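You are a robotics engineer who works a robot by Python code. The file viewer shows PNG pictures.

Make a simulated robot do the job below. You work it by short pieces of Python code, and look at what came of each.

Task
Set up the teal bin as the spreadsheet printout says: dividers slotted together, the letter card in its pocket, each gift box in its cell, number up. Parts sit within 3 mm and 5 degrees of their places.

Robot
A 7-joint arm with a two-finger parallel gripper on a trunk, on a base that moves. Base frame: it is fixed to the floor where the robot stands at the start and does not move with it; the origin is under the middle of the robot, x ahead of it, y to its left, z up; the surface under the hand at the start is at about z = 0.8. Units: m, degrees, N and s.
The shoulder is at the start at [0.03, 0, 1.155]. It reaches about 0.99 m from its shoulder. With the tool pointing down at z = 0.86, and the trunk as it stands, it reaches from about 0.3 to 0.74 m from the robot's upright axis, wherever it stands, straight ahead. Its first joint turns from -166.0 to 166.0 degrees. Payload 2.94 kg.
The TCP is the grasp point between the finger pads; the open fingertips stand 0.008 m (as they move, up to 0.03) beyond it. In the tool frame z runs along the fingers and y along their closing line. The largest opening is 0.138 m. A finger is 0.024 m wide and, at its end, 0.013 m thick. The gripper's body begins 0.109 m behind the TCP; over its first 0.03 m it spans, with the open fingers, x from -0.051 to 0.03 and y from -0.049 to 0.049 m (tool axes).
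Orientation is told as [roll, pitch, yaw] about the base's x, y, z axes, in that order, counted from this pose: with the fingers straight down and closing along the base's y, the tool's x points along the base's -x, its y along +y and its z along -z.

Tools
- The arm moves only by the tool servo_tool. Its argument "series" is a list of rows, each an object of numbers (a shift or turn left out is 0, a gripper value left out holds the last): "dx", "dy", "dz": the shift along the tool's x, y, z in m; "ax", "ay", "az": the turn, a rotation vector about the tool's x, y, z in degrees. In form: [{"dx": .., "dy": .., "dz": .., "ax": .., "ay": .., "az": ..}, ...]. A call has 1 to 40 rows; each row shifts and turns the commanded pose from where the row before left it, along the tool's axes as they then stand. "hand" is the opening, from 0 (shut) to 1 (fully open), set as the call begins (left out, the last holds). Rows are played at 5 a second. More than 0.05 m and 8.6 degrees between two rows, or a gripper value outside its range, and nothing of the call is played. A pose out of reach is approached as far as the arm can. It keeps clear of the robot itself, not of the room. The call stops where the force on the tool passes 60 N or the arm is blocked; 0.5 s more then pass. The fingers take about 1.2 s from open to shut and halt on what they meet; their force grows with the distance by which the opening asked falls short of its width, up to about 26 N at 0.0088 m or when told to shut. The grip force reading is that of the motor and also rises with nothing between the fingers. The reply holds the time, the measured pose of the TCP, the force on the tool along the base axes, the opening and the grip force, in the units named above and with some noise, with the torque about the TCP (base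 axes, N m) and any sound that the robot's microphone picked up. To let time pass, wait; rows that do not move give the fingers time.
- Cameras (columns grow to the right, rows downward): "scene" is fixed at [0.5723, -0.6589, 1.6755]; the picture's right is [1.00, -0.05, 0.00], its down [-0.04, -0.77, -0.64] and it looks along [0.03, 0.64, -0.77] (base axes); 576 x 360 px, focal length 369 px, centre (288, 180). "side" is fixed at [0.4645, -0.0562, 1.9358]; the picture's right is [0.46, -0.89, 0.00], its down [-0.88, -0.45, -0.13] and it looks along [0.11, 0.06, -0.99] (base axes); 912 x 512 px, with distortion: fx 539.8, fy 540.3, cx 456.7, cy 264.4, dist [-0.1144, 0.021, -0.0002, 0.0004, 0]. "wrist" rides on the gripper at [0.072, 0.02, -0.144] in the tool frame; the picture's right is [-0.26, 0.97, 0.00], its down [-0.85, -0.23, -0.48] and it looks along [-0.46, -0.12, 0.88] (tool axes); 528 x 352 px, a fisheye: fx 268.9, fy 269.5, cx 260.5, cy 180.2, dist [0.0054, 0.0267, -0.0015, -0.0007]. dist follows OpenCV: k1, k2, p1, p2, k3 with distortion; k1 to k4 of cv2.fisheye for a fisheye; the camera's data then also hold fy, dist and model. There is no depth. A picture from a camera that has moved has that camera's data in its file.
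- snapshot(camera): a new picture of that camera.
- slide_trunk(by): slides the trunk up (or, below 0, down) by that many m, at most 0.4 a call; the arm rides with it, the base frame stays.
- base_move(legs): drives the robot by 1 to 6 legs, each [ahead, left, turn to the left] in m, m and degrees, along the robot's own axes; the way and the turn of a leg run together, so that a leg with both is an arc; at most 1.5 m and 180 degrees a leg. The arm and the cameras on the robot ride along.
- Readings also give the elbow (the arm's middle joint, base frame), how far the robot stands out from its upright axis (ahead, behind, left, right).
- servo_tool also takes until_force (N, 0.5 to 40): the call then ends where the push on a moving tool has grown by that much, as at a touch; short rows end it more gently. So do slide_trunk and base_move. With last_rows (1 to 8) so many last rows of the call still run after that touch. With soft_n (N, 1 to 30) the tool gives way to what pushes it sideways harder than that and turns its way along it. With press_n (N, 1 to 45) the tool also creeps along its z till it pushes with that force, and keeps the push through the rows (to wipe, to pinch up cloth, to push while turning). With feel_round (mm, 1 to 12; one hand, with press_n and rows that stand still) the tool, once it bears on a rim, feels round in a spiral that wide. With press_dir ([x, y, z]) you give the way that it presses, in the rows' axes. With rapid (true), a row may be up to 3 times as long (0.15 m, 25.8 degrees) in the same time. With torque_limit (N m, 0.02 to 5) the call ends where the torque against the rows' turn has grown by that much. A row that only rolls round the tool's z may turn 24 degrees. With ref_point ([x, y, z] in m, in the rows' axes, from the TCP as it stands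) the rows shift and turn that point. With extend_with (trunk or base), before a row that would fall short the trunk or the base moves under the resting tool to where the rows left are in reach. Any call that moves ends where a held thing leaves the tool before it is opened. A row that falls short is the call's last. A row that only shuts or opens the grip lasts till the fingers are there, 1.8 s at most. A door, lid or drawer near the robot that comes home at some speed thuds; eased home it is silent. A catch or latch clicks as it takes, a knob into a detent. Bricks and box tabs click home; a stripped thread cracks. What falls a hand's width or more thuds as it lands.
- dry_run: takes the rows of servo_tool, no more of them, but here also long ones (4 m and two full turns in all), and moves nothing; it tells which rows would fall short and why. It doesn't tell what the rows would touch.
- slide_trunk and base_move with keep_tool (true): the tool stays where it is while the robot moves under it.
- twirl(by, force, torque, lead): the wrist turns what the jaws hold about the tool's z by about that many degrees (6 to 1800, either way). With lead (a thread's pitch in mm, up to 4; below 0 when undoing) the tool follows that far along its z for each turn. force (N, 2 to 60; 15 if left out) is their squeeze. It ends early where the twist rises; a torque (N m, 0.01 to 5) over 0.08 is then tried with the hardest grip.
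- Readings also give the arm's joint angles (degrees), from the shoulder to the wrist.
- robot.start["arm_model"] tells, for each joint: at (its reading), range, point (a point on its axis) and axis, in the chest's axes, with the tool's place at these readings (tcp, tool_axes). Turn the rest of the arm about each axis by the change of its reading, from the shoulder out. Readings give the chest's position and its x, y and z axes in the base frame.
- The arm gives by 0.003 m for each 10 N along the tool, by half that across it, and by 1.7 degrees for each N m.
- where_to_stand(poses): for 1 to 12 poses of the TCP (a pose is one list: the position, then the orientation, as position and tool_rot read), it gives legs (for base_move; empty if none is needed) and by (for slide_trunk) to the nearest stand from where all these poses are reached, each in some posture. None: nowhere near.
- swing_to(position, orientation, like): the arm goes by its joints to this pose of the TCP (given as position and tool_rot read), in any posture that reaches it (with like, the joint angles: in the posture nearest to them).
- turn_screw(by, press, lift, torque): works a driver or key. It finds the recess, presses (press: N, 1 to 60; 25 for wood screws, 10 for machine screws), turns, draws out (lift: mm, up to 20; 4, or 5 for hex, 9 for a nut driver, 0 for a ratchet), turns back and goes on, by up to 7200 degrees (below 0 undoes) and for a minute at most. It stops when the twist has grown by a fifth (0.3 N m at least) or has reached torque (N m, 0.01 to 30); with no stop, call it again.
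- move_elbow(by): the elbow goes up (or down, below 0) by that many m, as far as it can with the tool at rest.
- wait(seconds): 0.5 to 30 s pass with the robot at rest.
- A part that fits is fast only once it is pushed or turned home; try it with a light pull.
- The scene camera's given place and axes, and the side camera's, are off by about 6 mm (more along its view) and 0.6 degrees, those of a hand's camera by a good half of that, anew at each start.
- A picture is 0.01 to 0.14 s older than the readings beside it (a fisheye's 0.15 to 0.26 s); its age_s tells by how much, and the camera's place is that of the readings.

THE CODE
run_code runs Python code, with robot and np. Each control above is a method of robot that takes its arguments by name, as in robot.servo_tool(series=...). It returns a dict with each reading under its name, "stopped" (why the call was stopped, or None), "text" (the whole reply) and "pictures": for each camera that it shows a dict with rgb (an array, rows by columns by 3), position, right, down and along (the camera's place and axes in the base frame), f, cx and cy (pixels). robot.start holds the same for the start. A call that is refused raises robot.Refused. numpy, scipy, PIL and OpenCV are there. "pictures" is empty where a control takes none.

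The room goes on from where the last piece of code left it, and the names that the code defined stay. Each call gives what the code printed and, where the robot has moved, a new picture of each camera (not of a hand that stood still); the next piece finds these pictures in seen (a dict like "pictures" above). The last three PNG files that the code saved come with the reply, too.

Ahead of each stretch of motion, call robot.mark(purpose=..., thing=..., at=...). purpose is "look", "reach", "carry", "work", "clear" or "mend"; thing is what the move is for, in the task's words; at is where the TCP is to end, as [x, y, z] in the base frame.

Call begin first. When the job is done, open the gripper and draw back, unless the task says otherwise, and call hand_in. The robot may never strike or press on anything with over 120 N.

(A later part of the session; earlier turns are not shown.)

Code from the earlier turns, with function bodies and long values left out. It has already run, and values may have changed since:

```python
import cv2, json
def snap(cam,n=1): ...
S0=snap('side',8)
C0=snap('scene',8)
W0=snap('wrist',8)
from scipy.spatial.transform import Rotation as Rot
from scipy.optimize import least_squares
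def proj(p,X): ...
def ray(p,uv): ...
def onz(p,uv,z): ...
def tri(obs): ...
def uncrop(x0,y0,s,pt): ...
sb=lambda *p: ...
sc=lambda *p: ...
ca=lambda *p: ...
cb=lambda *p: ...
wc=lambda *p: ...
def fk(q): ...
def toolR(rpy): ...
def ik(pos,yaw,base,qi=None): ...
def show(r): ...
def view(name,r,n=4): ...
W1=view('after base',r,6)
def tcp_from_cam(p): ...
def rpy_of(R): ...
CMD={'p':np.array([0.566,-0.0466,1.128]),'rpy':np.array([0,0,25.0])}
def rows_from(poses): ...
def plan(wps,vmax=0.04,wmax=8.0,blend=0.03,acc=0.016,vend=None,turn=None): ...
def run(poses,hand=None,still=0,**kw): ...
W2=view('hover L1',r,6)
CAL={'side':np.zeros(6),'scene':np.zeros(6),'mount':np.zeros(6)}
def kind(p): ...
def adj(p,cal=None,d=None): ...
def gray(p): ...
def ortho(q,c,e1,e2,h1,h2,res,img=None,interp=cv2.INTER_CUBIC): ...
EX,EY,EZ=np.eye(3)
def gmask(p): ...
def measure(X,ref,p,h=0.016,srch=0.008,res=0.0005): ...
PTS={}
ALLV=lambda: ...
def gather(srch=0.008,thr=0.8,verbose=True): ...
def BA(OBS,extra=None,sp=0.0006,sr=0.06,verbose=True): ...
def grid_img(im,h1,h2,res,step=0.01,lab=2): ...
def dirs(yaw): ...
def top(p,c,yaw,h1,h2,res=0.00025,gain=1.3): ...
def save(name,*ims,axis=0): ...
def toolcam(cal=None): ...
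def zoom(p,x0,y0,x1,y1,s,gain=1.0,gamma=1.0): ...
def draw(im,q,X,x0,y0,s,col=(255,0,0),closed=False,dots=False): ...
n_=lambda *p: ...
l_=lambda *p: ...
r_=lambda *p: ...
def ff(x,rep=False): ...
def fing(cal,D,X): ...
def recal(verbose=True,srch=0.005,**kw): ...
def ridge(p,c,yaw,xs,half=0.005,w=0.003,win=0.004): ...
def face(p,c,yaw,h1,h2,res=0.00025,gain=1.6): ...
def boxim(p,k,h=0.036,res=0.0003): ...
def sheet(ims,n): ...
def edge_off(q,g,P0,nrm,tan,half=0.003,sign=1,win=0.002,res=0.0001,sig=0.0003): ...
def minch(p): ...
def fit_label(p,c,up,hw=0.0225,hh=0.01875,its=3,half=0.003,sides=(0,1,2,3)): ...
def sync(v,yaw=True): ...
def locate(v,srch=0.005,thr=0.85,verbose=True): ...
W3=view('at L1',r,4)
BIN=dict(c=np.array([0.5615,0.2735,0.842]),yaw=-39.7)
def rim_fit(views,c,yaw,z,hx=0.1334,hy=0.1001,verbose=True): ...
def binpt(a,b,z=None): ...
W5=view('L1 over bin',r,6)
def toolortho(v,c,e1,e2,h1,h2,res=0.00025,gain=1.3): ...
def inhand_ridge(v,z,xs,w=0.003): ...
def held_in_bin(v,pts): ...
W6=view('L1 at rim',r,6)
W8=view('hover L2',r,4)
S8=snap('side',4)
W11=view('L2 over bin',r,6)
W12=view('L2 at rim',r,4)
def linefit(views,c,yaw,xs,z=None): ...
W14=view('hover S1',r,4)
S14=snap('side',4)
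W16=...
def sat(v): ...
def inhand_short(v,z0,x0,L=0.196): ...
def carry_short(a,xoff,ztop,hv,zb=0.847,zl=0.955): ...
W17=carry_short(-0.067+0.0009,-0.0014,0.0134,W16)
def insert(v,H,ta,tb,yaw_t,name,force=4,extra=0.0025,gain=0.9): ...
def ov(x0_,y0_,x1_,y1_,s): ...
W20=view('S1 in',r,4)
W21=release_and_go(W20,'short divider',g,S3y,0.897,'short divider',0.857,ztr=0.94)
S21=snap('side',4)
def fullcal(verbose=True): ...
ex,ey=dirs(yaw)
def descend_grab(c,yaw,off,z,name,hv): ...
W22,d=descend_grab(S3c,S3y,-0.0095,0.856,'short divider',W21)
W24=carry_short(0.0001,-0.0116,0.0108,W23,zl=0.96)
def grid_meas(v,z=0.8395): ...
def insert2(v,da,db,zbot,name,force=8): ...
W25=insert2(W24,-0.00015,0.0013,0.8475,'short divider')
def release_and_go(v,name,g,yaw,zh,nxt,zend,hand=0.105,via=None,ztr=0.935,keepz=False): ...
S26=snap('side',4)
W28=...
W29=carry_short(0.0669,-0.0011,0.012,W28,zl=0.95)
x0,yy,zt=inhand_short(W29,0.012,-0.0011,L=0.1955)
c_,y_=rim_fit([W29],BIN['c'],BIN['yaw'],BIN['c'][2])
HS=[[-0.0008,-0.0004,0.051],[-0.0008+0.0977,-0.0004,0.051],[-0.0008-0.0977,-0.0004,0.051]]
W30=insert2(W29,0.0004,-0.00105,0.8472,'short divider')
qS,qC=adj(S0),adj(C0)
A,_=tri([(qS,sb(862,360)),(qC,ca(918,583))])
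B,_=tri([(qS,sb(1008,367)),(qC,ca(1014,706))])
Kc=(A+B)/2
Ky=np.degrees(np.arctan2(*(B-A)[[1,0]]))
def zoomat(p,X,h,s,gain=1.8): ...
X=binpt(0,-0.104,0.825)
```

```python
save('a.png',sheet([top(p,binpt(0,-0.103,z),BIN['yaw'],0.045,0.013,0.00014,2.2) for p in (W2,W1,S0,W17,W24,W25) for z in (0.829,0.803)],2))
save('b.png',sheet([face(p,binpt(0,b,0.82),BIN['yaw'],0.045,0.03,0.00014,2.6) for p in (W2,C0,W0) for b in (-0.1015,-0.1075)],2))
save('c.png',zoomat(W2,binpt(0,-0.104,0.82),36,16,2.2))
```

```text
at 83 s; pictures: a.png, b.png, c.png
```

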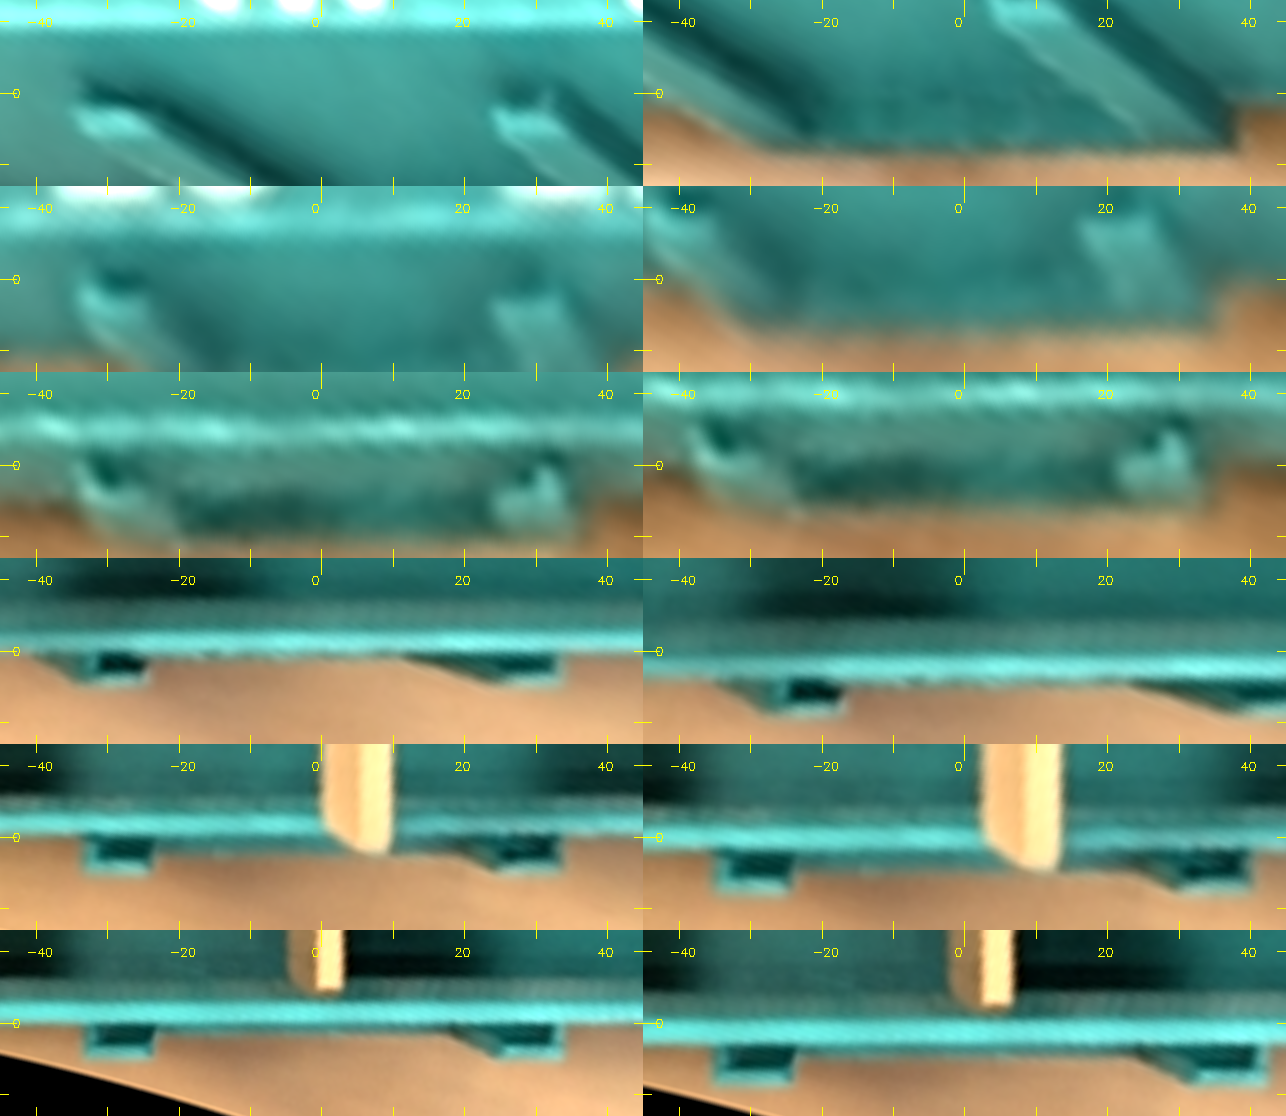

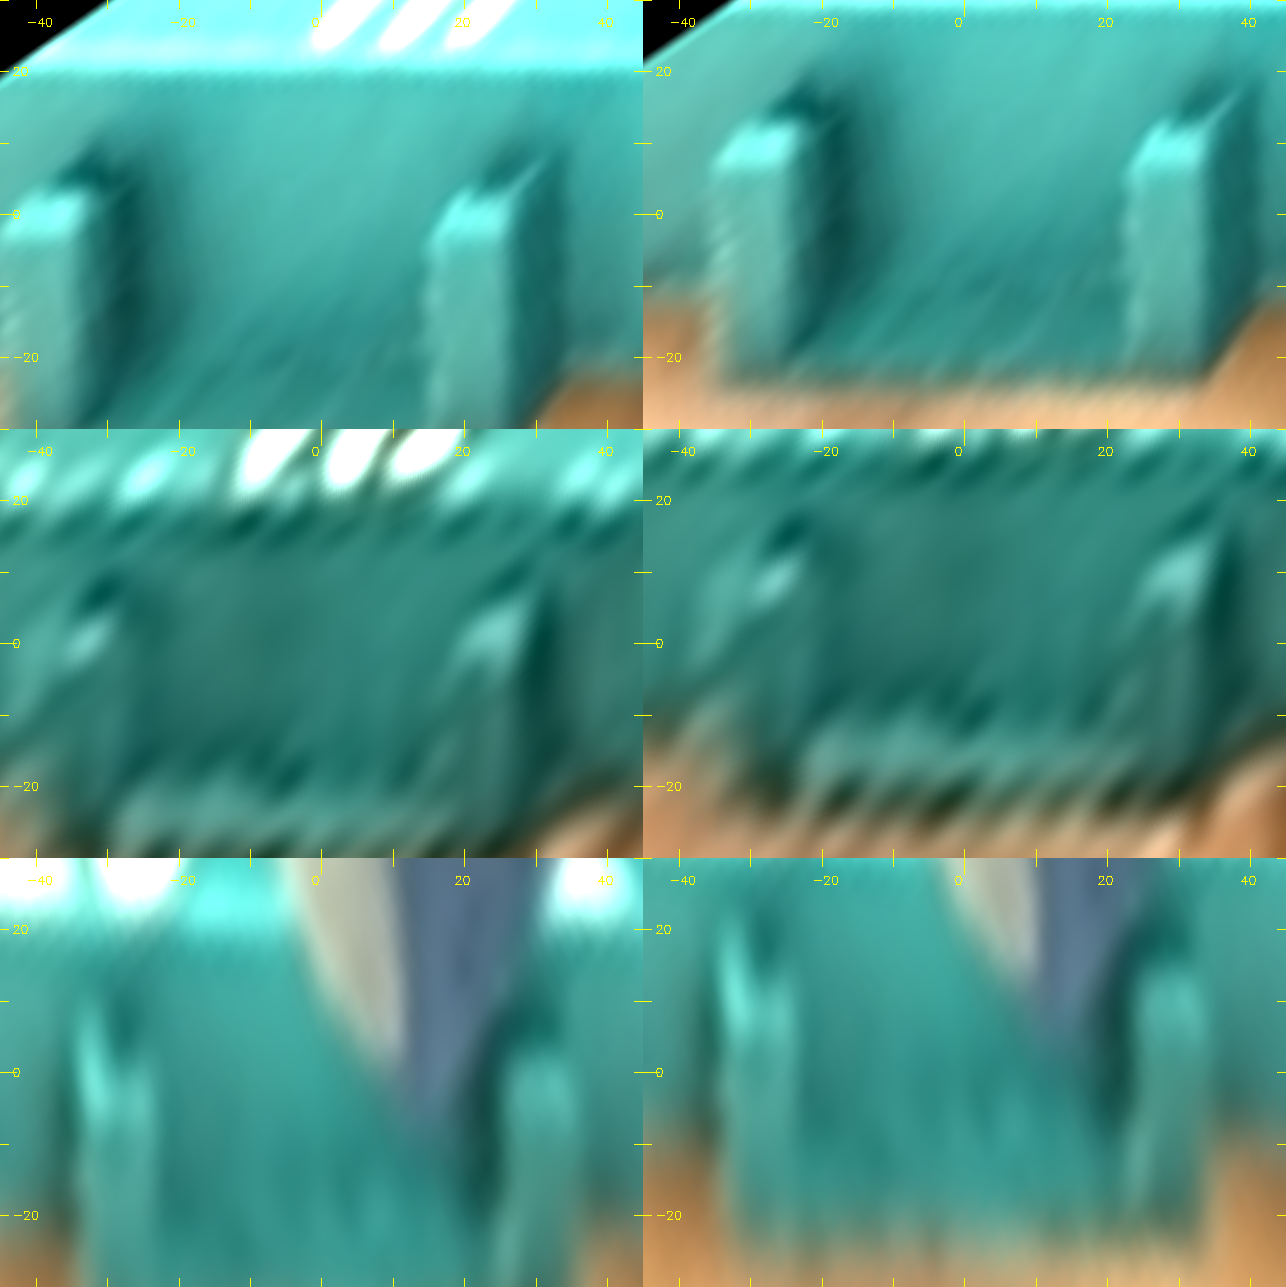

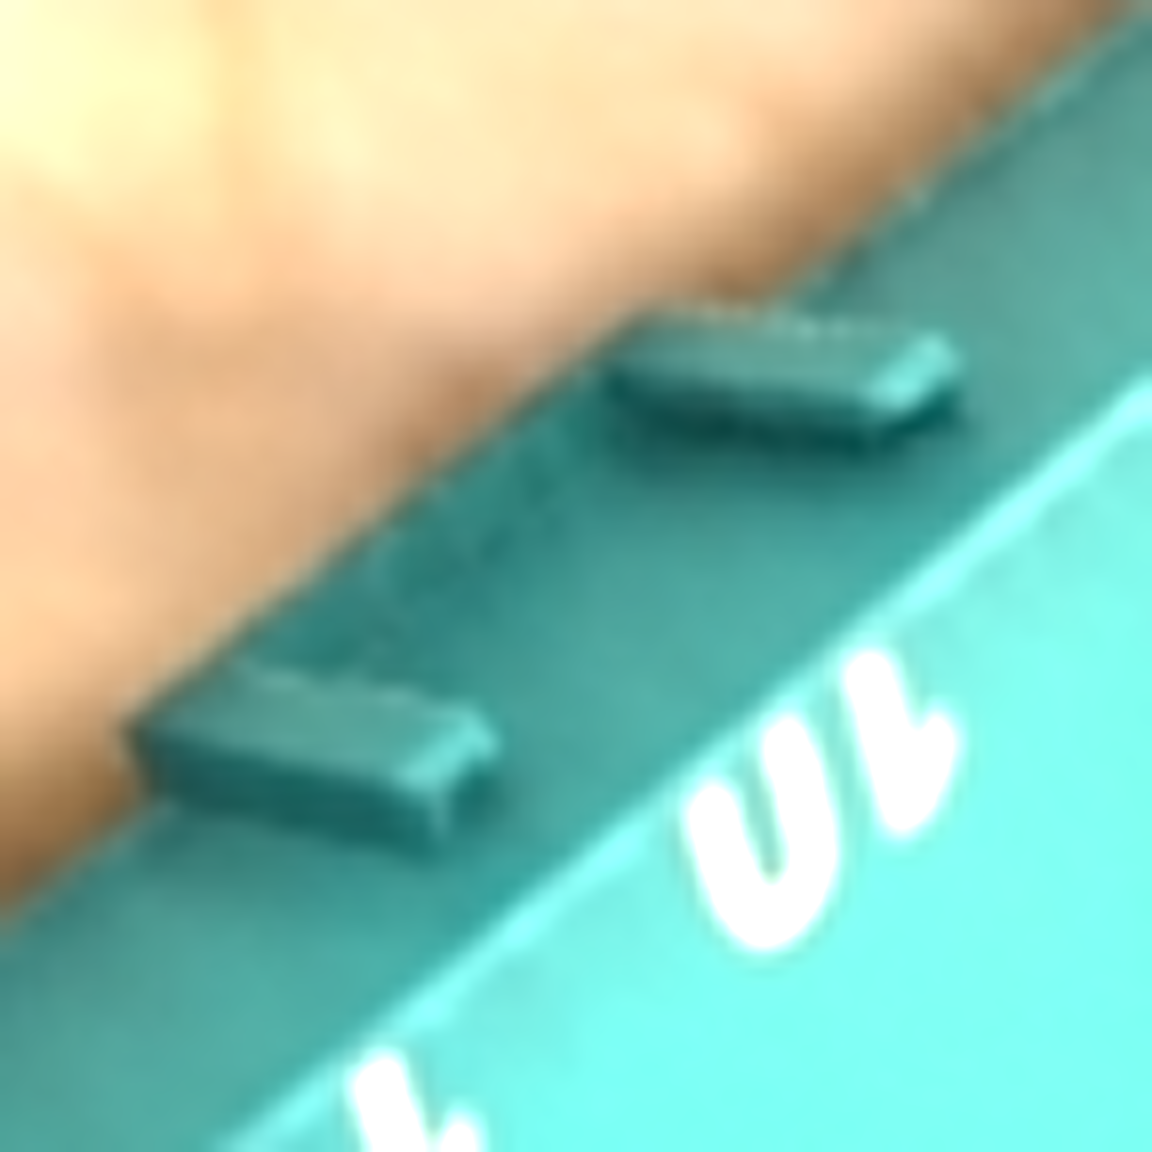

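```python
k1,k2=dirs(Ky); Kc=Kc+0.0012*k1-0.0008*k2; Kc[2]=0.8615
g=Kc+0.0225*k1
W31=release_and_go(W30,'short divider',g,Ky,0.903,'letter card',0.8795,hand=0.072,ztr=0.94)
S31=snap('side',4); S31['name']='s31'
save('a.png',zoom(W31,0,0,528,352,2.5,1.2,0.9))
save('b.png',top(S31,BIN['c'],BIN['yaw'],0.15,0.125,0.00028,1.8))
save('c.png',top(W31,Kc,Ky,0.06,0.04,0.00012,1.1))
print(np.round(ridge(W31,Kc,Ky,[-0.025,-0.015,-0.005,0.005,0.015],w=0.0024,win=0.002)*1000,1))
```

```text
sync: true [0.6116 0.2282 0.8508] [-0.11 -0.08 50.69] minus cmd [-0.2  0.2  0.8]
{'stopped': None, 'clock': 83.4, 'position': [0.6101, 0.2285, 0.849], 'tool_rot': [-0.1, -0.1, 50.6], 'ft_force': [1.1, 0.2, 0.0], 'torque': [-0.06, 0.0, 0.03], 'gripper_width': 0.01, 'grip_force': 0.0, 'joint angles': [-16.4, 54.1, 14.4, 81.8, -16.4, 46.2, 11.0]}
['mean force: [0.58, 0.25, 1.59]', "joints allow a turn about the tool's z of: [210.0, -210.0]", 'robot x, y, heading: [0.2143, -0.2334, 25.2]', 'chest position: [0.215, -0.2331, 1.1554]']
1 rows; cmd [0.6116 0.2282 0.8508] [ 0.      0.     50.5051] camtcp None None
{'stopped': None, 'clock': 88.0, 'position': [0.8575, -0.2766, 0.9026], 'tool_rot': [-0.2, -0.1, -65.1], 'ft_force': [-0.6, 0.3, 0.1], 'torque': [-0.02, -0.02, 0.02], 'gripper_width': 0.01, 'grip_force': 0.1, 'joint angles': [23.2, 53.9, -12.2, 70.8, 11.5, 56.5, 53.2]}
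['mean force: [0.01, 0.14, 0.07]', "joints allow a turn about the tool's z of: [140.0, -260.0]", 'robot x, y, heading: [0.2143, -0.2334, 25.2]', 'chest position: [0.215, -0.2323, 1.1541]']
23 rows; cmd [ 0.8598 -0.2763  0.903 ] [  0.       0.     -65.2982] camtcp None None
hover letter card ['b816', 'b819', 'b822', 'b823'] rms 0.13 d [0.28 0.74 0.43] [-0.017  0.074  0.002] tcp [ 0.8583 -0.2758  0.9015] [ -0.1   -0.39 -65.08]
[[  -25.     -0.5     2.3 16908.4]
 [  -15.     -0.5     2.  14292.5]
 [   -5.     -0.6     2.2  3746.4]
 [    5.      3.4     3.2  2392.2]
 [   15.     -2.1     1.9  3093.1]]
at 88 s; pictures: scene, wrist, side, a.png, b.png, c.png
```

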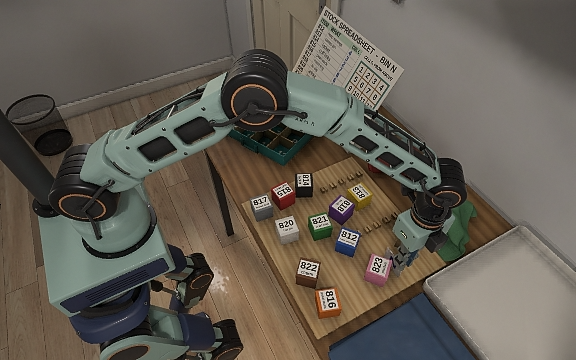

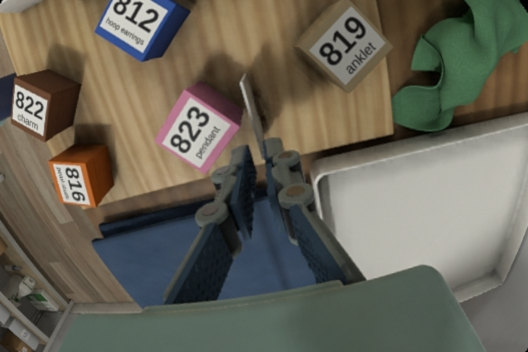

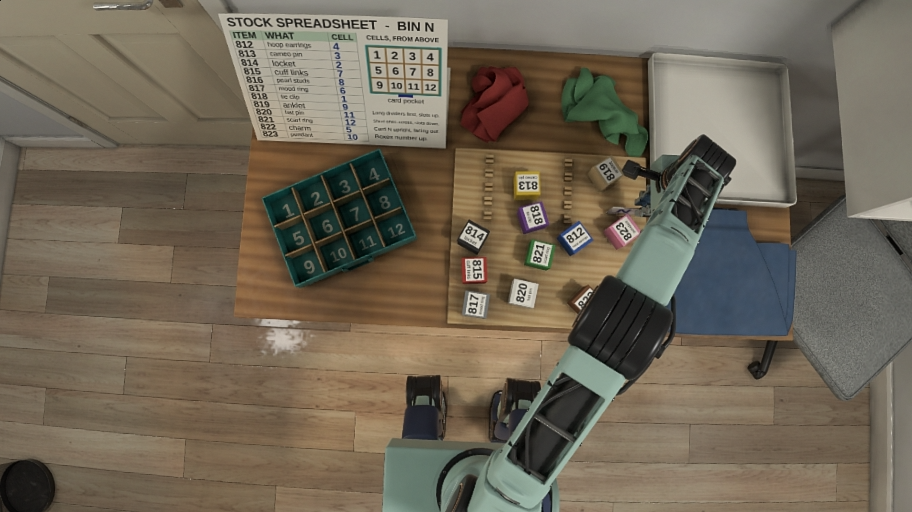

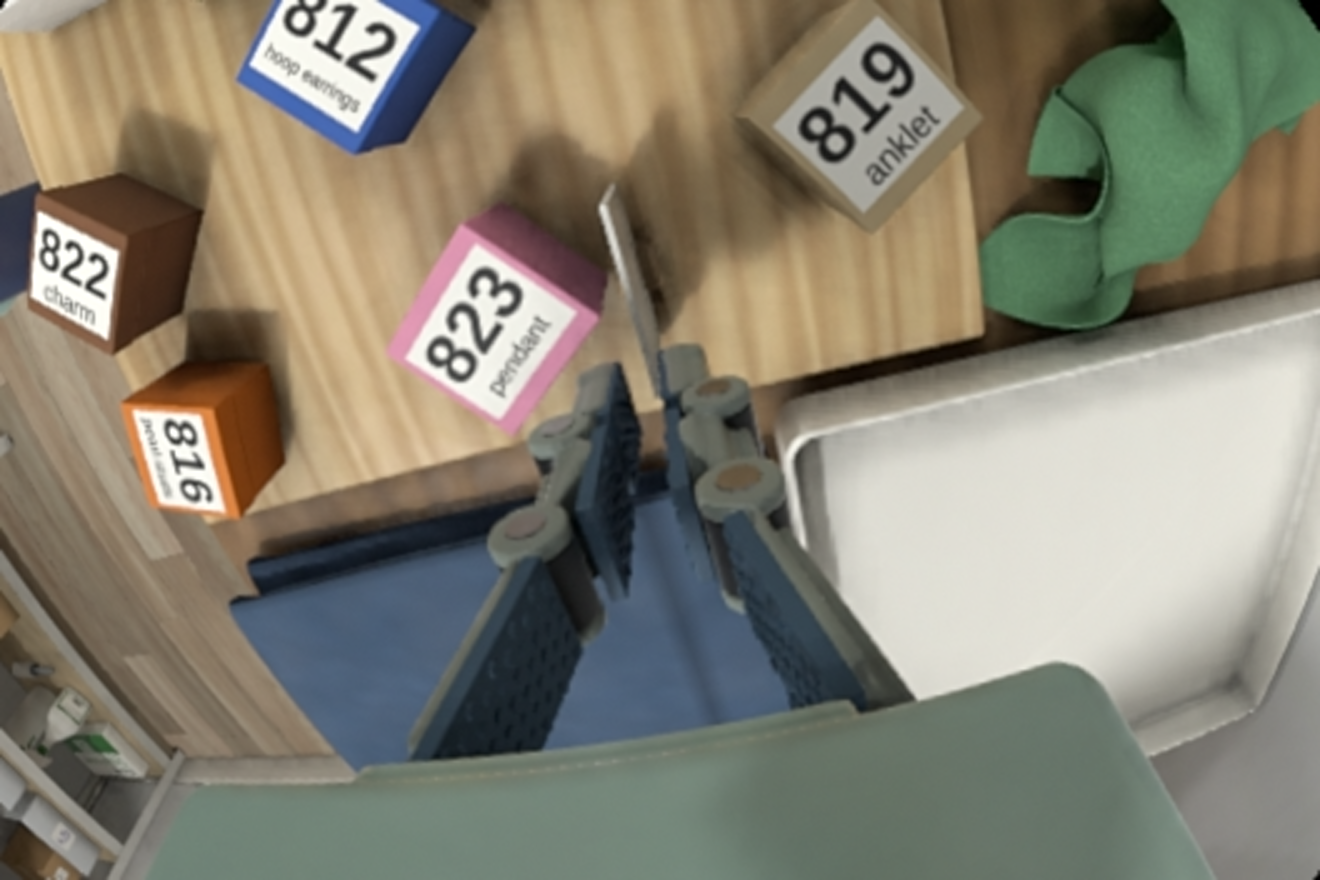

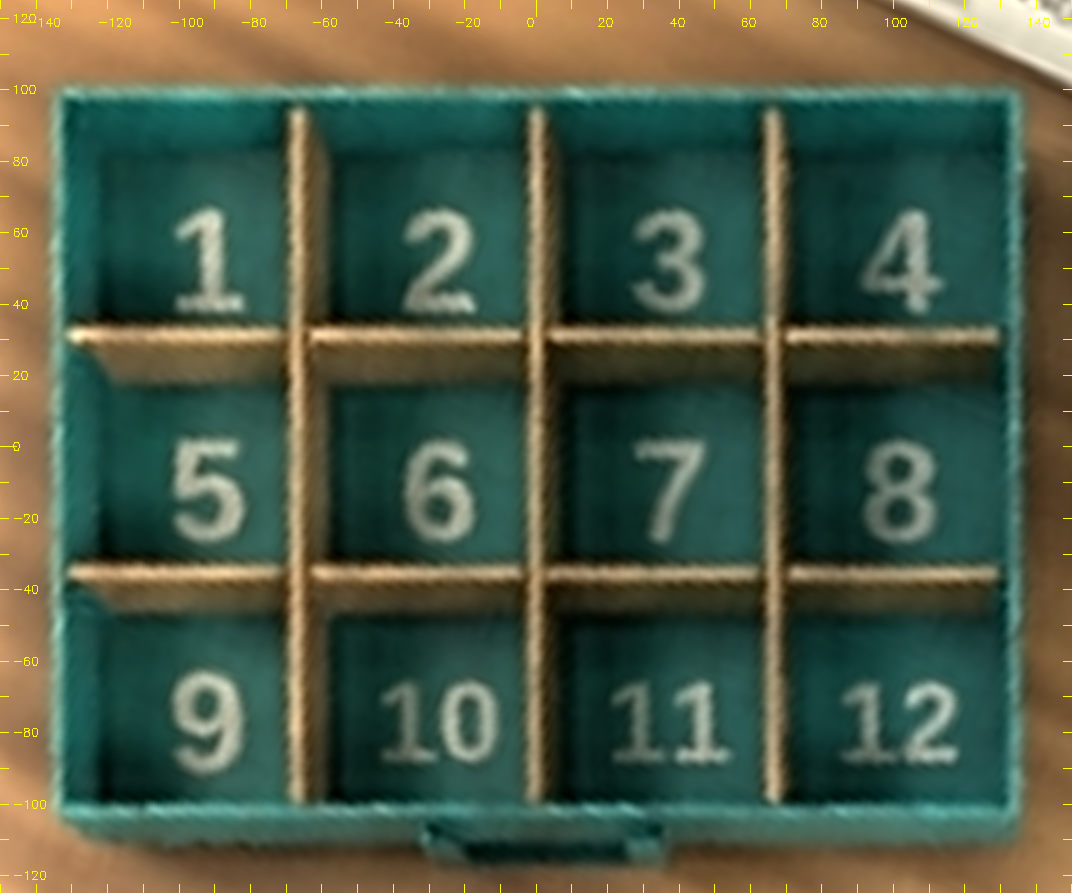

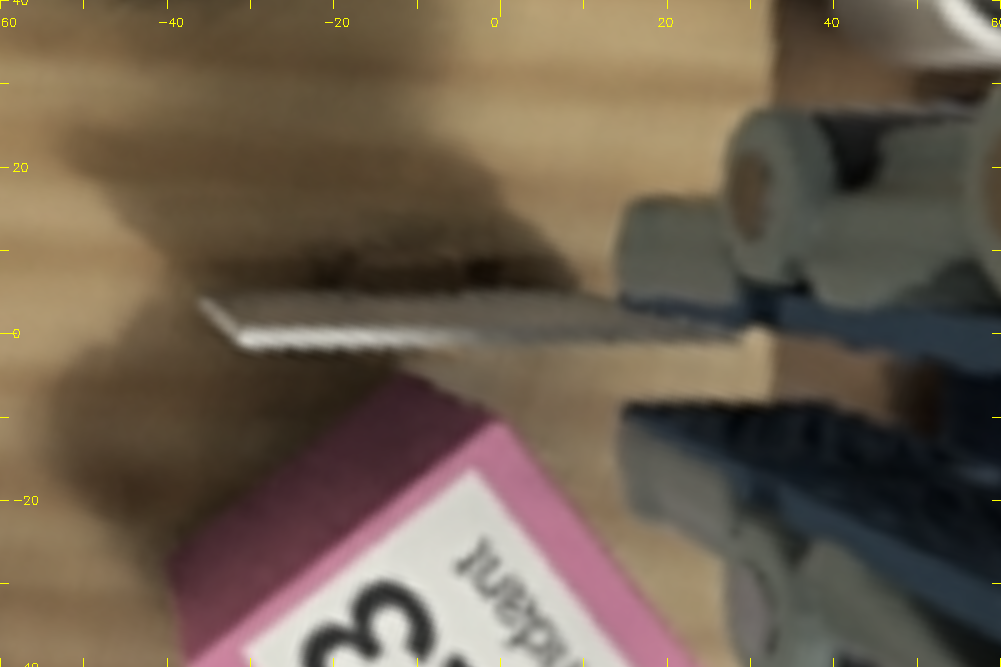

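```python
Kc=Kc-0.001*k1-0.0003*k2; Ky+=0.4; k1,k2=dirs(Ky)
q=adj(W31); CMD['p']=CMD['p']+0.8*(q['tcp']-CMD['p'])
g=Kc+0.0228*k1
robot.mark(purpose='reach',thing='letter card',at=[float(g[0]),float(g[1]),0.8795])
poses=[(np.array([g[0],g[1],z]),np.array([0,0,Ky])) for z in (0.900,0.896,0.890,0.885,0.8815,0.8795)]
r=run(poses,still=2)
W32=view('at card',r,3); locate(W32); q=adj(W32); d=q['R'].T@(Kc-q['tcp']); print('card in tool',d)
save('a.png',zoom(W32,160,40,360,240,5,1.3,0.9))
save('b.png',toolortho(W32,[0.02,0,d[2]],-EX,-EY,0.05,0.025,0.0001))
```

```text
{'stopped': None, 'clock': 89.7, 'position': [0.8579, -0.2767, 0.8795], 'tool_rot': [-0.2, -0.1, -65.1], 'ft_force': [0.1, 0.2, 0.7], 'torque': [0.0, -0.01, -0.01], 'gripper_width': 0.01, 'grip_force': 0.0, 'joint angles': [23.3, 56.0, -12.0, 70.6, 11.9, 54.5, 53.1]}
['mean force: [0.27, 0.02, 0.28]', "joints allow a turn about the tool's z of: [140.0, -260.0]", 'robot x, y, heading: [0.2143, -0.2334, 25.2]', 'chest position: [0.215, -0.2322, 1.1541]']
8 rows; cmd [ 0.8594 -0.2758  0.8795] [  0.       0.     -64.8982] camtcp None None
at card ['b816', 'b819', 'b823'] rms 0.11 d [ 1.01 -0.03 -0.3 ] [-0.023  0.036 -0.045] tcp [ 0.8595 -0.2746  0.8795] [ -0.13  -0.28 -65.04]
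card in tool [ 0.0219 -0.0006  0.0179]
at 90 s; pictures: scene, wrist, side, a.png, b.png
```

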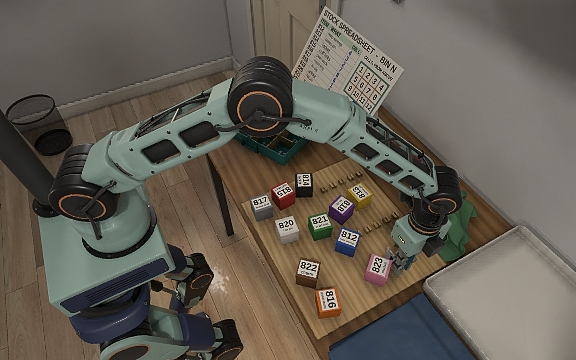

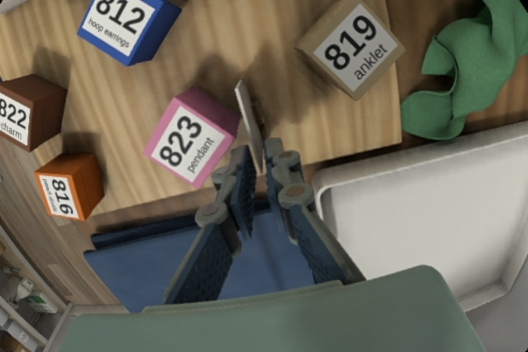

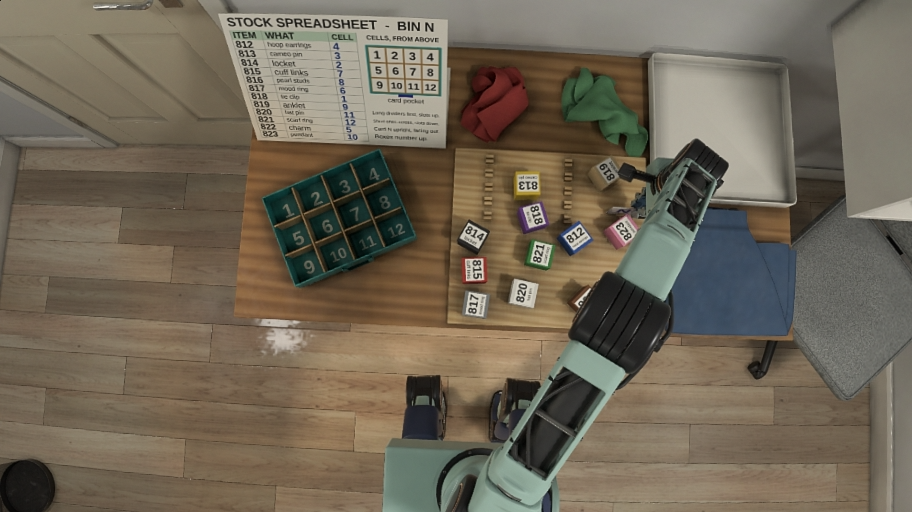

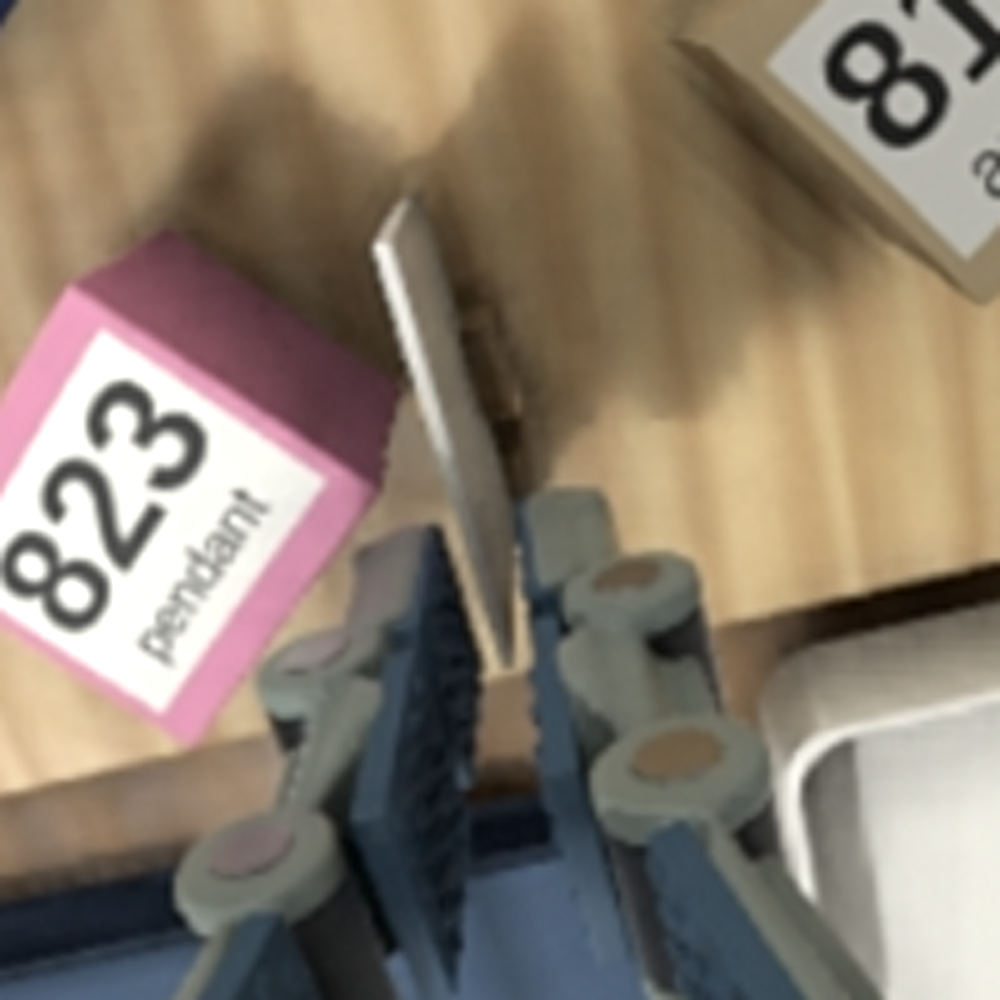

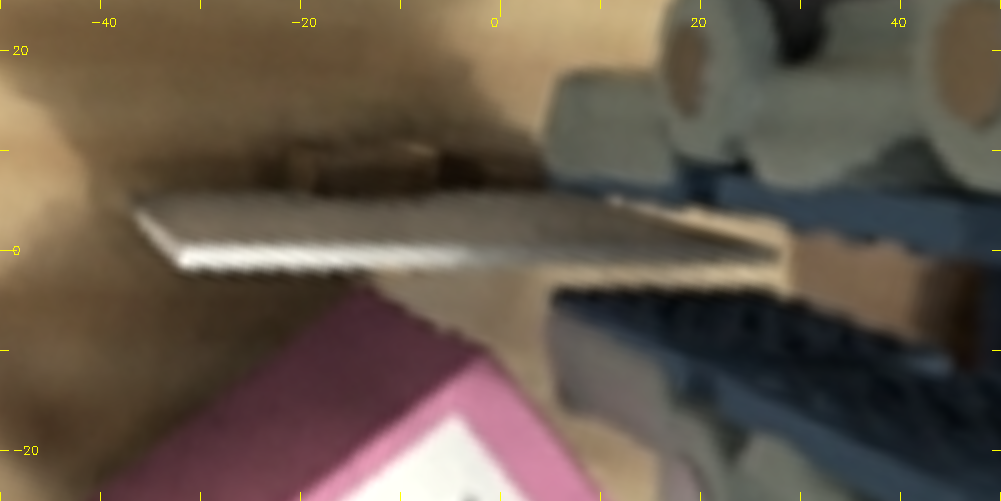

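```python
r=run([],hand=0.0,still=1)
W33=view('held card',r,4); locate(W33)
save('b.png',toolortho(W33,[0.02,0,0.018],-EX,-EY,0.05,0.02,0.0001))
def bin_shift(Snew,Sref=None,verbose=True):
    """rigid shift of the bin between two side pictures, from its rim and floor numbers"""
    Sref=Sref or S0
    c0,y0=rim_fit([Sref],BIN0['c'],BIN0['yaw'],BIN0['c'][2],verbose=False); c1,y1=rim_fit([Snew],BIN['c'],BIN['yaw'],BIN0['c'][2],verbose=False)
    A=[];b=[]
    for i in range(1,13):
        X=D0['d%d'%i]; m=measure(X,Sref,Snew,h=0.012,srch=0.004)
        if m is None or m[1]<0.9: continue
        Y=onz(adj(Snew),m[0],X[2])[0]; rel=X-BIN0['c']
        A+=[[1,0,-rel[1]],[0,1,rel[0]]]; b+=list((Y-X)[:2])
    x=np.linalg.lstsq(np.array(A),np.array(b),rcond=None)[0] if len(b)>4 else None
    if verbose: print('rim shift',np.round((c1-c0)[:2]*1000,2),round(y1-y0,2),'digits',len(b)//2,None if x is None else (np.round(x[:2]*1000,2),round(np.degrees(x[2]),2),np.round(np.std(np.array(A)@x-b)*1000,2)))
    return x
BIN0=dict(c=BIN['c'].copy(),yaw=BIN['yaw']); D0={n:P['X'].copy() for n,P in PTS.items() if n[0]=='d'}
for S in (S8,S14,S21,S26,S31): x=bin_shift(S)
# control: do the boxes seem shifted between the same two pictures?
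for k in (814,815,817,820,813):
    X=PTS['b%d'%k]['X']; m=measure(X,S0,S31,srch=0.004); print(k,np.round((onz(adj(S31),m[0],X[2])[0]-X)*1000,2))
```

```text
{'stopped': None, 'clock': 90.5, 'position': [0.8579, -0.2767, 0.8795], 'tool_rot': [-0.2, -0.1, -65.1], 'ft_force': [-0.3, -0.3, 0.2], 'torque': [-0.02, -0.02, 0.0], 'gripper_width': 0.0022, 'grip_force': 21.7, 'joint angles': [23.3, 56.0, -12.0, 70.6, 11.9, 54.5, 53.1]}
['mean force: [-0.02, -0.12, -0.27]', "joints allow a turn about the tool's z of: [140.0, -260.0]", 'robot x, y, heading: [0.2143, -0.2334, 25.2]', 'chest position: [0.215, -0.2322, 1.1541]']
1 rows; cmd [ 0.8594 -0.2758  0.8795] [  0.       0.     -64.8982] camtcp None None
held card ['b816', 'b819', 'b823'] rms 0.10 d [ 0.98  0.   -0.25] [-0.021  0.034 -0.043] tcp [ 0.8595 -0.2746  0.8795] [ -0.13  -0.28 -65.04]
rim shift [0.08 0.08] 0.01 digits 12 (array([ 0.02, -0.01]), np.float64(0.0), np.float64(0.06))
rim shift [-0.03  0.09] -0.05 digits 12 (array([0.06, 0.  ]), np.float64(0.01), np.float64(0.07))
rim shift [-0.3  -0.12] 0.09 digits 9 (array([-0.27, -0.22]), np.float64(0.11), np.float64(0.05))
rim shift [-0.67 -0.59] 0.1 digits 9 (array([-0.58, -0.57]), np.float64(0.1), np.float64(0.15))
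rim shift [-0.84 -1.07] -0.07 digits 4 (array([-0.87, -1.08]), np.float64(-0.05), np.float64(0.19))
814 [-0.01 -0.02 -0.  ]
815 [-0.02 -0.02  0.  ]
817 [-0.03 -0.01  0.  ]
820 [-0.03 -0.02  0.  ]
813 [ 0.01 -0.03  0.  ]
at 91 s; pictures: scene, wrist, side, b.png
```

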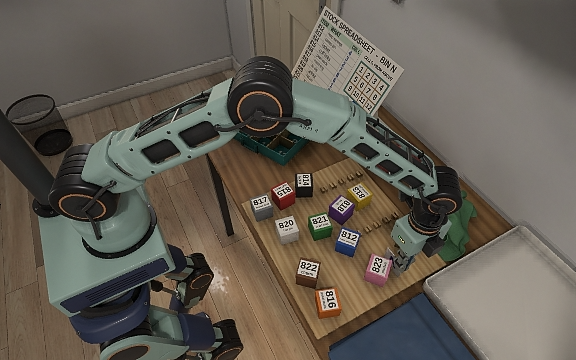

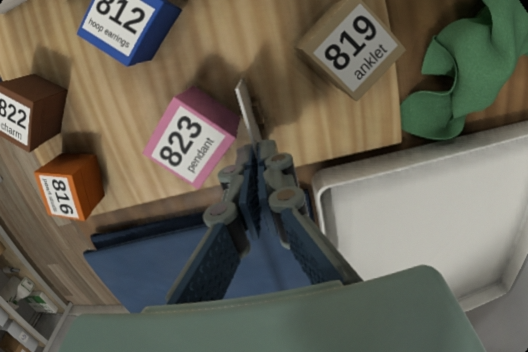

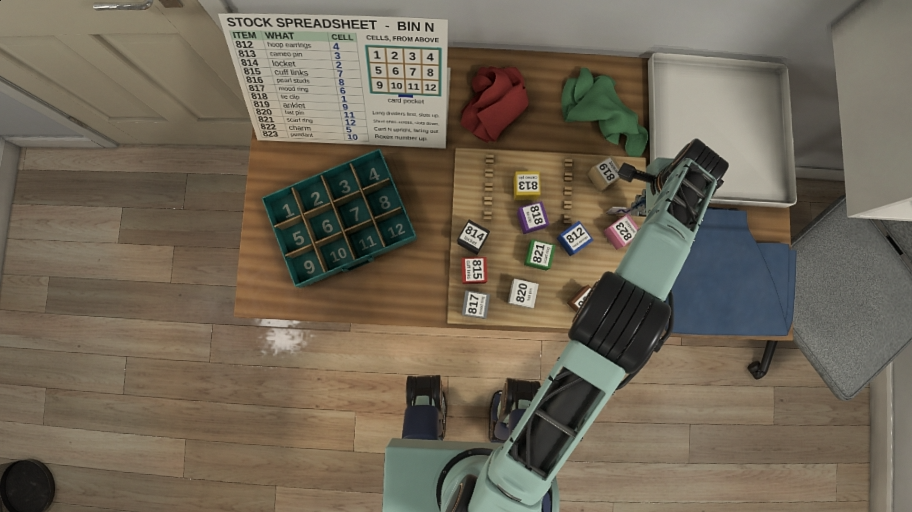

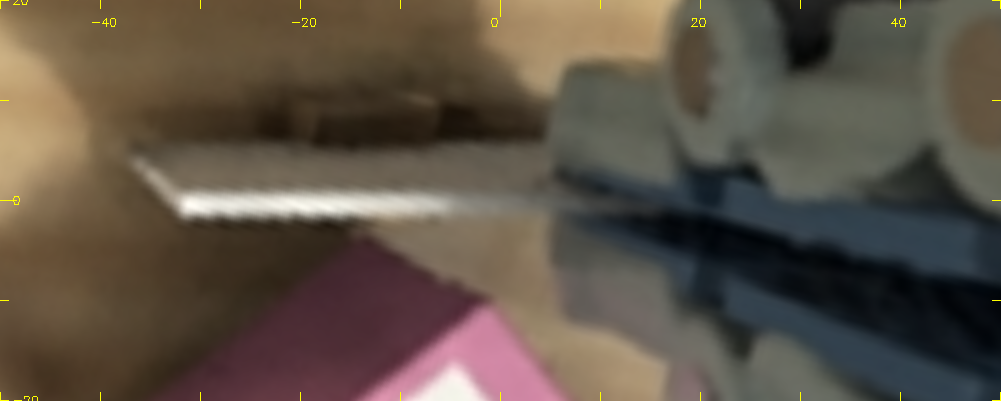

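```python
for i in range(1,13): PTS['d%d'%i]['until']=40
fullcal(False)
c,yaw=rim_fit([S0,C0,W0,W1,W2,W5,W6,W11],BIN0['c'],BIN0['yaw'],BIN0['c'][2]); BIN0=dict(c=c,yaw=yaw); D0={n:P['X'].copy() for n,P in PTS.items() if n[0]=='d'}
print(CAL['mount'][:3]*1000,np.degrees(CAL['mount'][3:]))
def measure(X,ref,p,h=0.016,srch=0.008,res=0.0005,Xref=None,dyaw=0.0):
    qr=adj(ref); q=adj(p); e1,e2=dirs(dyaw)
    T,(mx,my)=ortho(qr,X if Xref is None else Xref,EX,-EY,h,h,res,gray(ref)); 
    I,(nx,ny)=ortho(q,X,e1,-e2,h+srch,h+srch,res,gray(p))
    H,Wd=gray(p).shape; k=int(round(srch/res))
    cx,cy=nx[k:-k,k:-k],ny[k:-k,k:-k]
    if cx.min()<1 or cy.min()<1 or cx.max()>Wd-2 or cy.max()>H-2: return None
    if gmask(p)[cy.astype(int),cx.astype(int)].min()==0: return None
    def scale(mx,my):
        i=mx.shape[0]//2; J=np.array([[mx[i,i+1]-mx[i,i],mx[i+1,i]-mx[i,i]],[my[i,i+1]-my[i,i],my[i+1,i]-my[i,i]]]); return 1/np.sqrt(abs(np.linalg.det(J)))
    sr,sp=scale(mx,my),scale(nx,ny)
    if sp>sr: T=cv2.GaussianBlur(T,(0,0),max(0.3,0.6*np.sqrt(sp**2-sr**2)))
    else: I=cv2.GaussianBlur(I,(0,0),max(0.3,0.6*np.sqrt(sr**2-sp**2)))
    C=cv2.matchTemplate(I,T,cv2.TM_CCOEFF_NORMED); j,i=np.unravel_index(C.argmax(),C.shape)
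    if min(i,j)<1 or max(i,j)>C.shape[0]-2: return None
    Z=C[j-1:j+2,i-1:i+2].astype(float)
    g=np.array([(Z[1,2]-Z[1,0])/2,(Z[2,1]-Z[0,1])/2]); Hs=np.array([[Z[1,2]-2*Z[1,1]+Z[1,0],(Z[2,2]-Z[2,0]-Z[0,2]+Z[0,0])/4],[0,Z[2,1]-2*Z[1,1]+Z[0,1]]]); Hs[1,0]=Hs[0,1]
    o=np.clip(-np.linalg.solve(Hs,g),-1,1)
    sh=(i+o[0]-k)*res*e1-(j+o[1]-k)*res*e2
    return proj(q,X+sh)[0],C.max()
def set_bin(dx,dy,dyaw):
    global ex,ey
    BIN['c']=BIN0['c']+[dx,dy,0]; BIN['yaw']=BIN0['yaw']+dyaw; ex,ey=dirs(BIN['yaw']); Rz=Rot.from_euler('z',dyaw,degrees=True).as_matrix()
    for n,X in D0.items():
        if n in PTS: PTS[n].update(Xref=X,X=BIN['c']+Rz@(X-BIN0['c']),until=None,h=0.0135,dyaw=dyaw)
set_bin(-0.00086,-0.00108,-0.06)
def locate(v,srch=0.005,thr=0.86,verbose=True):
    for it in range(2):
        obs=[]
        for n,P in PTS.items():
            m=measure(P['X'],P['ref'],v,h=P.get('h',0.016),srch=srch,Xref=P.get('Xref'),dyaw=P.get('dyaw',0))
            if m is not None and m[1]>thr: obs.append((n,m[0],m[1]))
        if not obs: print('no points'); v['d']=np.zeros(6); return
        X=np.array([PTS[o[0]]['X'] for o in obs]); uv=np.array([o[1] for o in obs]); sg=np.array([0.1 if o[2]>0.93 else 0.2 for o in obs])[:,None]
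        def f(d):
            e=((proj(adj(v,None,d),X)-uv)/sg).ravel()
            return np.r_[np.sign(e)*np.sqrt(8*(np.sqrt(1+e*e/4)-1)),d[:3]/0.0008,d[3:]/np.radians(0.06)]
        s=least_squares(f,np.zeros(6),x_scale=1e-3); v['d']=s.x
    e=proj(adj(v),X)-uv
    if verbose: print(v['name'],[o[0] for o in obs],'rms %.2f'%np.sqrt((e**2).mean()),'d',np.round(s.x[:3]*1000,2),np.round(np.degrees(s.x[3:]),3),'tcp',adj(v)['tcp'],np.round(rpy_of(adj(v)['R']),2))
locate(W33); sync(W33,False); p0=CMD['p']; y0=CMD['rpy'][2]
tgt=binpt(0.022,-0.1036,0.846+0.0745)
robot.mark(purpose='carry',thing='letter card',at=[float(tgt[0]),float(tgt[1]),0.875])
poses=plan([[p0[0],p0[1],0.98,y0],[tgt[0],tgt[1],0.96,BIN['yaw']],[tgt[0],tgt[1],tgt[2],BIN['yaw']]],vmax=0.046,blend=0.035,acc=0.010,vend=0.003)
r=run(poses,still=2)
W34=view('card over pocket',r,6); locate(W34)
save('a.png',zoom(W34,0,0,528,352,2.5,1.2,0.9))
save('b.png',toolortho(W34,[0.02,0,0.018],-EX,-EY,0.06,0.012,0.0001),toolortho(W34,[0.02,0,0.0745],-EX,-EY,0.06,0.012,0.0001),top(W34,binpt(0,-0.1036,0.829),BIN['yaw'],0.06,0.012,0.0001,1.8))
HK=[[0.022,-0.00045,0.0745],[0.052,-0.00045,0.0745],[-0.008,-0.00045,0.0745]]; print(held_in_bin(W34,HK))
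```

```text
rim [0.5612 0.2708 0.8415] -39.51 half 133.88 100.39 n 260 mad 0.17
[ 0.751   0.9206 -2.542 ] [ 0.088  -0.0416 -0.2223]
held card ['b816', 'b819', 'b823'] rms 0.03 d [ 0.32  0.07 -0.3 ] [-0.013  0.021 -0.032] tcp [ 0.8588 -0.2746  0.8795] [ -0.11  -0.28 -65.03]
sync: true [ 0.8588 -0.2746  0.8795] [ -0.11  -0.28 -65.03] minus cmd [-0.6  1.2 -0. ]
{'stopped': None, 'clock': 95.2, 'position': [0.5115, 0.1745, 0.9205], 'tool_rot': [-0.3, 0.3, -39.5], 'ft_force': [-0.1, -0.2, -0.5], 'torque': [-0.01, 0.01, 0.0], 'gripper_width': 0.0022, 'grip_force': 22.8, 'joint angles': [-31.3, 33.3, -1.1, 106.5, 1.4, 40.5, 93.9]}
['mean force: [-0.1, 0.01, 0.31]', "joints allow a turn about the tool's z of: [130.0, -320.0]", 'robot x, y, heading: [0.2143, -0.2334, 25.2]', 'chest position: [0.2153, -0.2323, 1.1551]']
23 rows; cmd [0.5113 0.1759 0.9205] [  0.       0.     -39.5725] camtcp None None
card over pocket ['d7', 'd11'] rms 0.19 d [ 0.79  0.02 -0.32] [-0.01  -0.001  0.023] tcp [0.5118 0.1746 0.9196] [ -0.15   0.14 -39.44]
[[   1.02 -105.03  845.2 ]
 [ -28.98 -105.1   845.27]
 [  31.02 -104.96  845.12]]
at 95 s; pictures: scene, wrist, side, a.png, b.png
```

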